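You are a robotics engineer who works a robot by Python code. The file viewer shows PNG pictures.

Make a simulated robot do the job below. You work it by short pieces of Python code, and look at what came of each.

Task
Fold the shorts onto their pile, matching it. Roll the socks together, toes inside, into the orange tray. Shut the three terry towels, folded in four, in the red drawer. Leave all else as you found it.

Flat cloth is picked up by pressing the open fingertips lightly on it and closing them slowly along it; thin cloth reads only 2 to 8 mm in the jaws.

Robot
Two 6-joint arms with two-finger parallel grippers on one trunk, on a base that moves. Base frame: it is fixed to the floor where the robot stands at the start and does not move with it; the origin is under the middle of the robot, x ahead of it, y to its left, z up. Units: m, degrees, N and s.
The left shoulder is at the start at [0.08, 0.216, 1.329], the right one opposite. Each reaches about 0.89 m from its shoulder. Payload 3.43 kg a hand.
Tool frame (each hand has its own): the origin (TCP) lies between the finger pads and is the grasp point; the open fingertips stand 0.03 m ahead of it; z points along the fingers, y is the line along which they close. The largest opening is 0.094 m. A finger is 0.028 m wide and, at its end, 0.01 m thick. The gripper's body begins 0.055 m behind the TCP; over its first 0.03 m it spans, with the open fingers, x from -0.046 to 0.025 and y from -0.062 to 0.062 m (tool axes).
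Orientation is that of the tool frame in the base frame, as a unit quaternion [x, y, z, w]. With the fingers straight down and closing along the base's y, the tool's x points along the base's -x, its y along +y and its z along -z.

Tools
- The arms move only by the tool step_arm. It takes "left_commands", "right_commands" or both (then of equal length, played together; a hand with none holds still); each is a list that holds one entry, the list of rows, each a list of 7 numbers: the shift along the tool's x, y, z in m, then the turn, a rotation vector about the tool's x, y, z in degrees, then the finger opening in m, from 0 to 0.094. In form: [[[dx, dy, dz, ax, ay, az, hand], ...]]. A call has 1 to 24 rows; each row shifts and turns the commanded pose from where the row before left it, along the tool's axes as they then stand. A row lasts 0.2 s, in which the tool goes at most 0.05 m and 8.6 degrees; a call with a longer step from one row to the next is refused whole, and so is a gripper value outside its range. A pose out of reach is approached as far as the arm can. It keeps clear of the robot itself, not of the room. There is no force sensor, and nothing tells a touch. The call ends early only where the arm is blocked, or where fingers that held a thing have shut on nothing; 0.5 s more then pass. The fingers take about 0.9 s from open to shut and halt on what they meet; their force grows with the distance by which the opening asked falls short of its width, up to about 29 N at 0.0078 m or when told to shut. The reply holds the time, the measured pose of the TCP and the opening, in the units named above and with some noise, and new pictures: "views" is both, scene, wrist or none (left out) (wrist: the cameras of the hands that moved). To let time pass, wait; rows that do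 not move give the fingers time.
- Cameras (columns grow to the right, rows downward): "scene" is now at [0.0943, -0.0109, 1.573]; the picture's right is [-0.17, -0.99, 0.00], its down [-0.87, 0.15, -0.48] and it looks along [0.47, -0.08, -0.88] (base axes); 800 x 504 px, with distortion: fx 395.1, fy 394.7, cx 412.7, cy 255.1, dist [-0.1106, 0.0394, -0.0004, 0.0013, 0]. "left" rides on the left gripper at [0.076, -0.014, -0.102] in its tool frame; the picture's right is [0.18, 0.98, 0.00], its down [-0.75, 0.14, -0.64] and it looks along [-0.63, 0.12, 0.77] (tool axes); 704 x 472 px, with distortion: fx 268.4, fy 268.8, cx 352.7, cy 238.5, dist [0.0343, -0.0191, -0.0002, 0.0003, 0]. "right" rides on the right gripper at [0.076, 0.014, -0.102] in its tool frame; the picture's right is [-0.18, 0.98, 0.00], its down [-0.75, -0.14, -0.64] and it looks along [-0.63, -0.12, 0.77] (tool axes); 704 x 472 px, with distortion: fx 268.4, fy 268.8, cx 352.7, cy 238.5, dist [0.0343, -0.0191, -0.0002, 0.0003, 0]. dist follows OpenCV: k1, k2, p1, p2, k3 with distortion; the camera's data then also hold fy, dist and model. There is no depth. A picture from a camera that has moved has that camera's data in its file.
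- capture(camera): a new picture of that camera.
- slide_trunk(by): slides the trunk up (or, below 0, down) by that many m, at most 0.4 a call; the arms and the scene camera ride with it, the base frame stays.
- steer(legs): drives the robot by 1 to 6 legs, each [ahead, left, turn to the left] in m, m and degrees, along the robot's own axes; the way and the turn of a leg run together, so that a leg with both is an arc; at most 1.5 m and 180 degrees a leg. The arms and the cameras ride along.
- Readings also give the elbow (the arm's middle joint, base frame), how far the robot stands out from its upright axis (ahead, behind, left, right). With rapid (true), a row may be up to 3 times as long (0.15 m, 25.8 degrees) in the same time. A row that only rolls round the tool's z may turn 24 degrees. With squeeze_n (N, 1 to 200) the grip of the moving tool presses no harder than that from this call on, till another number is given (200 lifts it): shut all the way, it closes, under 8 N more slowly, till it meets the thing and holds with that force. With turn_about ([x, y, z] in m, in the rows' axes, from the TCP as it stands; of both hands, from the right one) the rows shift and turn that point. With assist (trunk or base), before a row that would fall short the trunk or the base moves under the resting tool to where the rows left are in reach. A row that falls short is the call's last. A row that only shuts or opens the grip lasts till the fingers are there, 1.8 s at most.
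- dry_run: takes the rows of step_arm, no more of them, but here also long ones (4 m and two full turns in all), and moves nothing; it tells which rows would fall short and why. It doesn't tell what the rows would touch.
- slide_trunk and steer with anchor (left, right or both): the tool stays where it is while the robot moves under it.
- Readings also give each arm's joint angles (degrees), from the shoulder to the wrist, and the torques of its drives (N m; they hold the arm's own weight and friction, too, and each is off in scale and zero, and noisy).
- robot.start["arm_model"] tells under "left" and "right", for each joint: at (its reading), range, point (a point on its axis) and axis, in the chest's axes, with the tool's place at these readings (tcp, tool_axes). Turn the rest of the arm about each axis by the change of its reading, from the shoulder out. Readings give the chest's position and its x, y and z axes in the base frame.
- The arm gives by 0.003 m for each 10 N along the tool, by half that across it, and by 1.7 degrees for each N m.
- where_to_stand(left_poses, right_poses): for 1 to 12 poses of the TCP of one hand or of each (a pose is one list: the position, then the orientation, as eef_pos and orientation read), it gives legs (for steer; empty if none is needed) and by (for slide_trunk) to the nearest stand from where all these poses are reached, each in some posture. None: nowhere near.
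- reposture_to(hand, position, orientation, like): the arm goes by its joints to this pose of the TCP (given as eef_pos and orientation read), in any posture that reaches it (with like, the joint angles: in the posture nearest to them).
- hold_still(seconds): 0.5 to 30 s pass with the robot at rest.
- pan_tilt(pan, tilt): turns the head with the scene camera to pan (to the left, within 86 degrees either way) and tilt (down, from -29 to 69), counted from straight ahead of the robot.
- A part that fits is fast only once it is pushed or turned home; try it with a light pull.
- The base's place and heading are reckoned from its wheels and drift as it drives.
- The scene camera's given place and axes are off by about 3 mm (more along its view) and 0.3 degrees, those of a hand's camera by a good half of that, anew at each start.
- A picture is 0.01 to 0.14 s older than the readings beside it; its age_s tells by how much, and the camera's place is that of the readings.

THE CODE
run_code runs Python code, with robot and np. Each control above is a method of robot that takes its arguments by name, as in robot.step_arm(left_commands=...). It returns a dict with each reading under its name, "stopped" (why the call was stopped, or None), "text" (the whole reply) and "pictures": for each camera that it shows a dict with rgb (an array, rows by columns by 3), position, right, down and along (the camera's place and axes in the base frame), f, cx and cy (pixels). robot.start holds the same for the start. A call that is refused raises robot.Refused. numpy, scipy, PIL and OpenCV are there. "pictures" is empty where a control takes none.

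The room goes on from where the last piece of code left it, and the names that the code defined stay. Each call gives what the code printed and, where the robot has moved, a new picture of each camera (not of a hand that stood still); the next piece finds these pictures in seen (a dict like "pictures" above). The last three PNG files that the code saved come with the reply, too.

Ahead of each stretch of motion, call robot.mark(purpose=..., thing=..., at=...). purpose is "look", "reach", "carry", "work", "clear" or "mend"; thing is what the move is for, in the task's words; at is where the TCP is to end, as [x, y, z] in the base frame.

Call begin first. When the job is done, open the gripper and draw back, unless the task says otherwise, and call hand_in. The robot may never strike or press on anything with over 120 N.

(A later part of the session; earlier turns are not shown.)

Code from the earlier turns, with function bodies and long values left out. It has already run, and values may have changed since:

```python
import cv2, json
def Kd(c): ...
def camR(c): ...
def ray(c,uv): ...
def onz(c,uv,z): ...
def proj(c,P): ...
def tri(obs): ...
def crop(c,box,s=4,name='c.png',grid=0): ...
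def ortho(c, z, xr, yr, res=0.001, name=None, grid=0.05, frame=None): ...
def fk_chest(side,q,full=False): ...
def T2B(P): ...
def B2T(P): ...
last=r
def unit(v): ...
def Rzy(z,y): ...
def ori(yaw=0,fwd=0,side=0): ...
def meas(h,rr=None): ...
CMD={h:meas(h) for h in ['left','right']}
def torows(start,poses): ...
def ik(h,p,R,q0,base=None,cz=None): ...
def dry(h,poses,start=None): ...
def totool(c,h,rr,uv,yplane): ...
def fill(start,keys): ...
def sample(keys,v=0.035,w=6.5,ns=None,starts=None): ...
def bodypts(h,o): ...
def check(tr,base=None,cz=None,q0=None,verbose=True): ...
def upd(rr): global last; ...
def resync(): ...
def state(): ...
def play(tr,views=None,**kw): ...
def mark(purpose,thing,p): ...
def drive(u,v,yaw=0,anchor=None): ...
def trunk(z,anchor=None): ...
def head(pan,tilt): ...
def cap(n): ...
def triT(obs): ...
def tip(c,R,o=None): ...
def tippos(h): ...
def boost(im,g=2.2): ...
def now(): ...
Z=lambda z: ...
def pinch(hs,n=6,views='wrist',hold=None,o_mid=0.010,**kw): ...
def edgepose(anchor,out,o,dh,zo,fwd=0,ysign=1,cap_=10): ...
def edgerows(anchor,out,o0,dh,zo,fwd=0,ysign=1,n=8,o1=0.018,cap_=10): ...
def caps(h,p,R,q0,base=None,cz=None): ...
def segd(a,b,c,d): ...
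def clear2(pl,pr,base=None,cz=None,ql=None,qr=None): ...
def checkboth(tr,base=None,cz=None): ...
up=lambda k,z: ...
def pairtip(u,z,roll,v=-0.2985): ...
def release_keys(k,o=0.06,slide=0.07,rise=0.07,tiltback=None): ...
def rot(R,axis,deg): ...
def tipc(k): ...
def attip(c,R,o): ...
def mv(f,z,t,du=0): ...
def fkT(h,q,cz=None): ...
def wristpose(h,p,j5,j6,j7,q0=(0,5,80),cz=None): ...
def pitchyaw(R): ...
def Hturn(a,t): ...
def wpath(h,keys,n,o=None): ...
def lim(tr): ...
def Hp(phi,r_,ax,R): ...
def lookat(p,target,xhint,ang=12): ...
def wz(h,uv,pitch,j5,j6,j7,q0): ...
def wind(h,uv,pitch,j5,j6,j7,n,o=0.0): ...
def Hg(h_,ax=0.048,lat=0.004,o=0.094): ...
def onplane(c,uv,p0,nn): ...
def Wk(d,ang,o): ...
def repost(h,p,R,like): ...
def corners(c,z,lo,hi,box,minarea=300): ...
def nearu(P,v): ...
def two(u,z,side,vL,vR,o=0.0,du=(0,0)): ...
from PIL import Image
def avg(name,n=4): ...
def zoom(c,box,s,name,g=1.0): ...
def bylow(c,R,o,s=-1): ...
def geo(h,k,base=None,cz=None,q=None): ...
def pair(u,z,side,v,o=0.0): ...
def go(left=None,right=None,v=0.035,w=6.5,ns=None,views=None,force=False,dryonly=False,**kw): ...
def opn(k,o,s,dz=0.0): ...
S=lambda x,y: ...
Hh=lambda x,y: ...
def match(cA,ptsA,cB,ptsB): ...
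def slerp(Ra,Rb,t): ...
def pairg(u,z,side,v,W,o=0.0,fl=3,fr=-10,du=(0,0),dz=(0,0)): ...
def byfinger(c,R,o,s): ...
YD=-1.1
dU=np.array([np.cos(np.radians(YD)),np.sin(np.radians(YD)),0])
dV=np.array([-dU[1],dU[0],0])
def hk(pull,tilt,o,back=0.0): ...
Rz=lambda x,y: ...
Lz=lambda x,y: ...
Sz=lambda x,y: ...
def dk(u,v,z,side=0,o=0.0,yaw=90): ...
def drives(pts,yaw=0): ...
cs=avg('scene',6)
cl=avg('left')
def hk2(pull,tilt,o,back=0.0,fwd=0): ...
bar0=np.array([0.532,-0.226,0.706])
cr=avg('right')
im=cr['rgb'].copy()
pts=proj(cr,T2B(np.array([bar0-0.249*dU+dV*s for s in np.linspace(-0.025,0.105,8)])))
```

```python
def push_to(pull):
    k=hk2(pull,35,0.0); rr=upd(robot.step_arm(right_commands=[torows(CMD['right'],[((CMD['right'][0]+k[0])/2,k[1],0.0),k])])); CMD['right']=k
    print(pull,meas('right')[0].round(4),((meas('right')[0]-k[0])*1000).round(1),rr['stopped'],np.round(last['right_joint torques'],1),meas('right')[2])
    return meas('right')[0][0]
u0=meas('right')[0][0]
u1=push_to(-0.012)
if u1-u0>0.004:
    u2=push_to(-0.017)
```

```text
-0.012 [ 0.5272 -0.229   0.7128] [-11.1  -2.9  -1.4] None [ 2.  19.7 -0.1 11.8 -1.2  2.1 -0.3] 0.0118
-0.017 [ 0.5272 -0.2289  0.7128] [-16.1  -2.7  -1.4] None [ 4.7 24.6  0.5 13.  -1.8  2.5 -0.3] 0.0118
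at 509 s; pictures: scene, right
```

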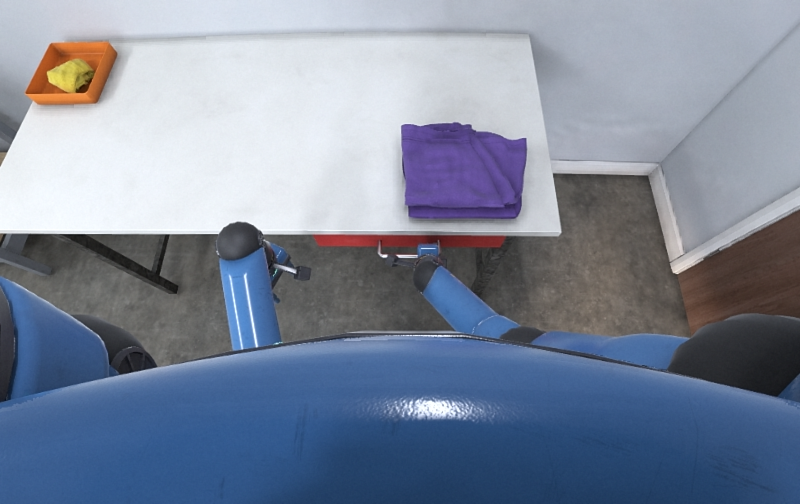

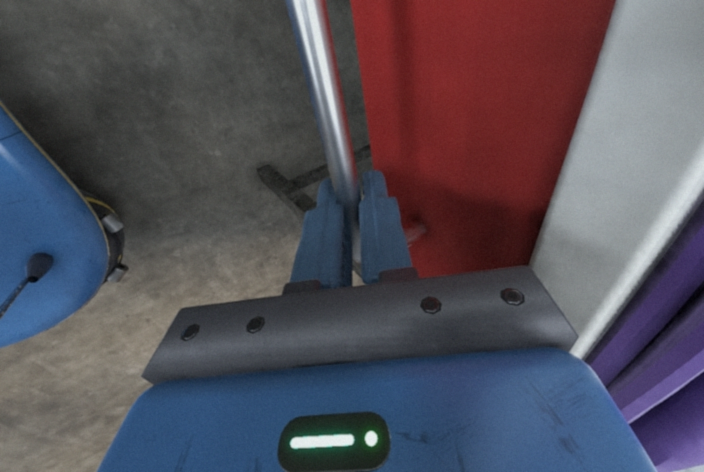

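```python
mark('clear','red drawer',(0.42,-0.42,0.93))
ks=[hk2(-0.002,35,0.0),hk2(-0.0005,35,0.034),hk2(0,35,0.036,0.06),attip((0.42,-0.33,0.84),ori(-60,8,22),0.06),attip((0.42,-0.43,0.90),ori(-30,15,8),0.07)]
rr=go(right=ks,ns=[1.5,3,3,None,None],views='both'); state()
cs=avg('scene',6); cr=avg('right',4); cl=avg('left',4)
ortho(cs,0.83,(0.54,0.98),(-0.60,-0.08),0.0006,'o.png',0.05,frame=T2B); zoom(cs,(290,215,540,280),5,'a.png')
Image.fromarray(cl['rgb']).save('l.png')
```

```text
right n 18 margin 18 (3, array([-34.,   8.,   0.,  46., -39., -30., 154.])) jump 15 D 0.656 tipz 0.675 bodyz 0.724 elbz 9.00 umax 0.565 qend [  7. -22.   0. 123.   2. -84.  20.]
arm gap (0.174, (5, 5), 8)
left [0.409  0.099  0.8906] err [-1.  -1.   0.6] ang 0.5 open 0.06 q [15.0, -14.4, 0.0, 112.0, -0.4, -97.7, 51.2] tq [-1.18, 3.43, -0.38, 5.72, -0.36, -0.04, -0.04]
right [ 0.41   -0.4309  0.928 ] err [-1.2 -1.1 -0.7] ang 0.2 open 0.0705 q [7.9, -23.0, 0.0, 123.5, 2.4, -83.8, 19.8] tq [-1.11, -0.67, 0.09, 7.95, 0.28, 0.48, -0.06]
t 513.9 chest [ 0.0666 -0.1786  1.4505] yaw -1.30
at 514 s; pictures: scene, right, left, o.png, a.png, l.png
```

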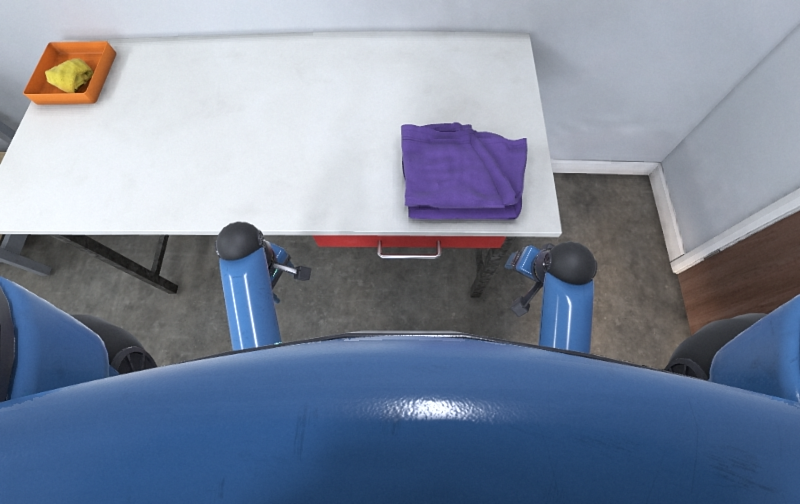

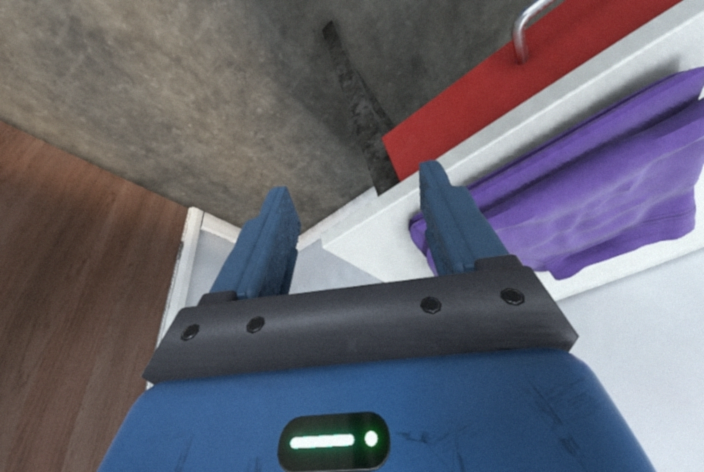

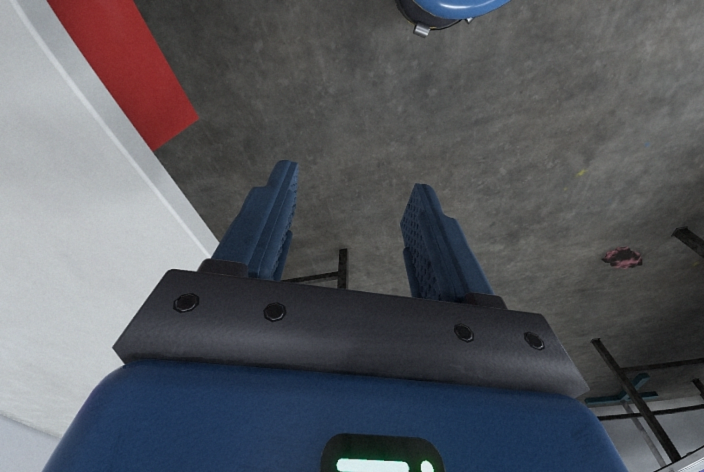

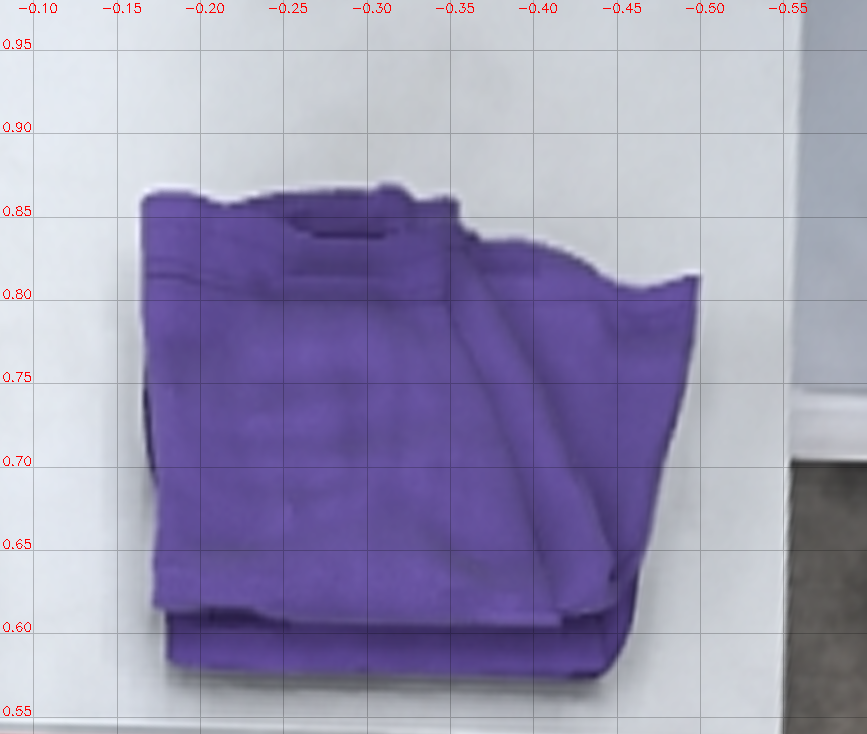

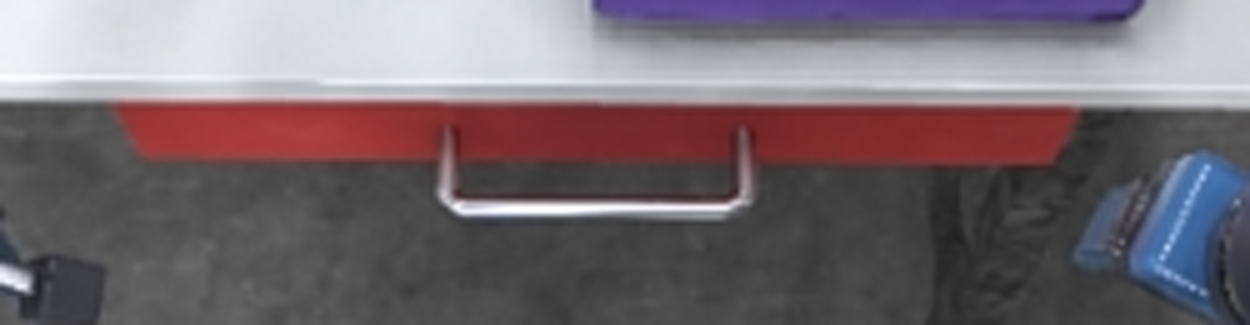

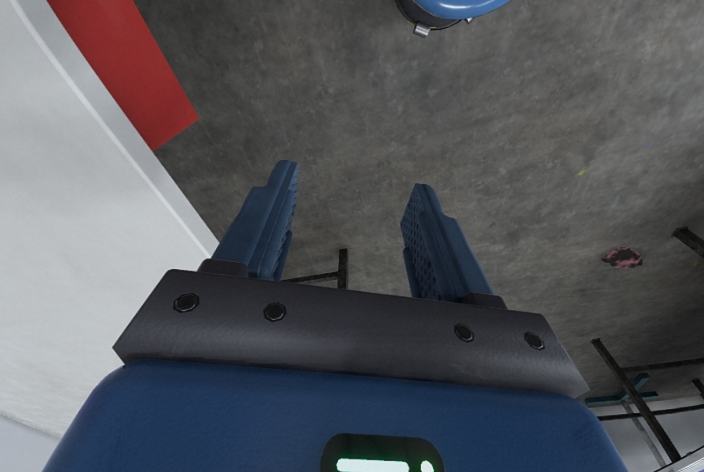

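```python
c0=robot.start['pictures']['scene']
Image.fromarray(c0['rgb']).save('s0.png')
a=ortho(c0,0.815,(0.54,0.98),(-0.58,-0.08),0.0008,None,0.05,frame=T2B); b=ortho(cs,0.825,(0.54,0.98),(-0.58,-0.08),0.0008,None,0.05,frame=T2B)
Image.fromarray(np.hstack([a,b])).save('cmp.png')
a=ortho(c0,0.85,(0.95,1.3),(0.72,1.07),0.0008,None,0.05,frame=T2B); b=ortho(cs,0.85,(0.95,1.3),(0.72,1.07),0.0008,None,0.05,frame=T2B)
Image.fromarray(np.hstack([a,b])).save('cmp2.png')
print('handle foot',triT([(cr,(521,61)),(cs,(290+743/5,215+130/5))]))
```

```text
handle foot (array([ 0.5758, -0.2627,  0.7012]), [0.003, 0.003])
at 514 s; pictures: s0.png, cmp.png, cmp2.png
```

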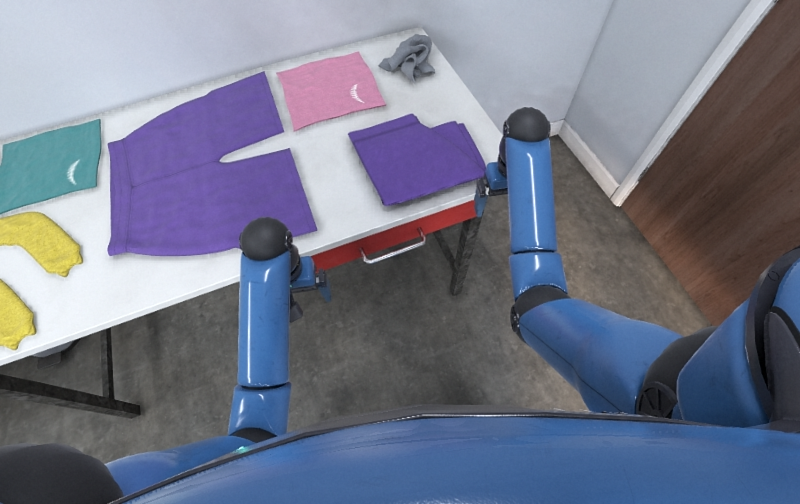

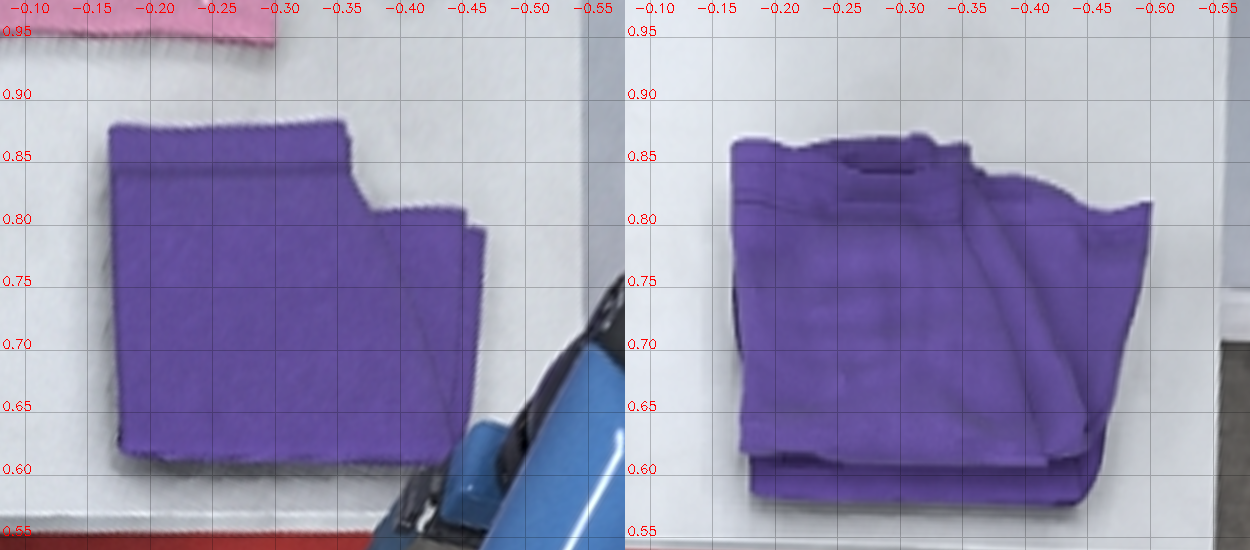

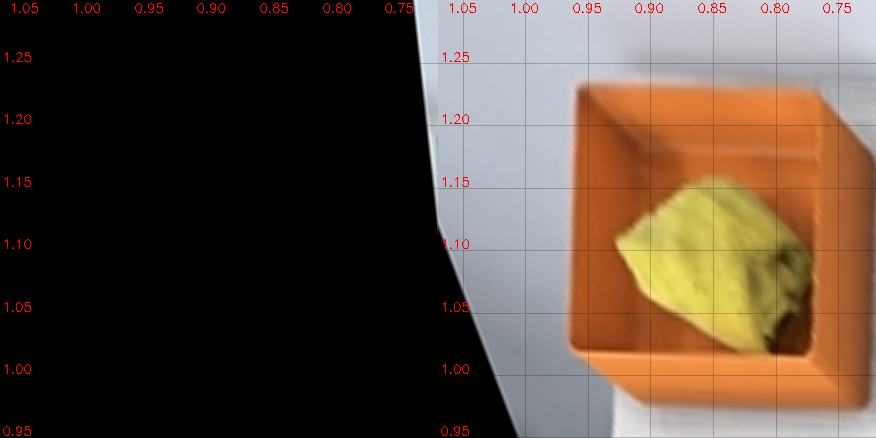

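Request:
hand_in()

```text
Handed in.
```

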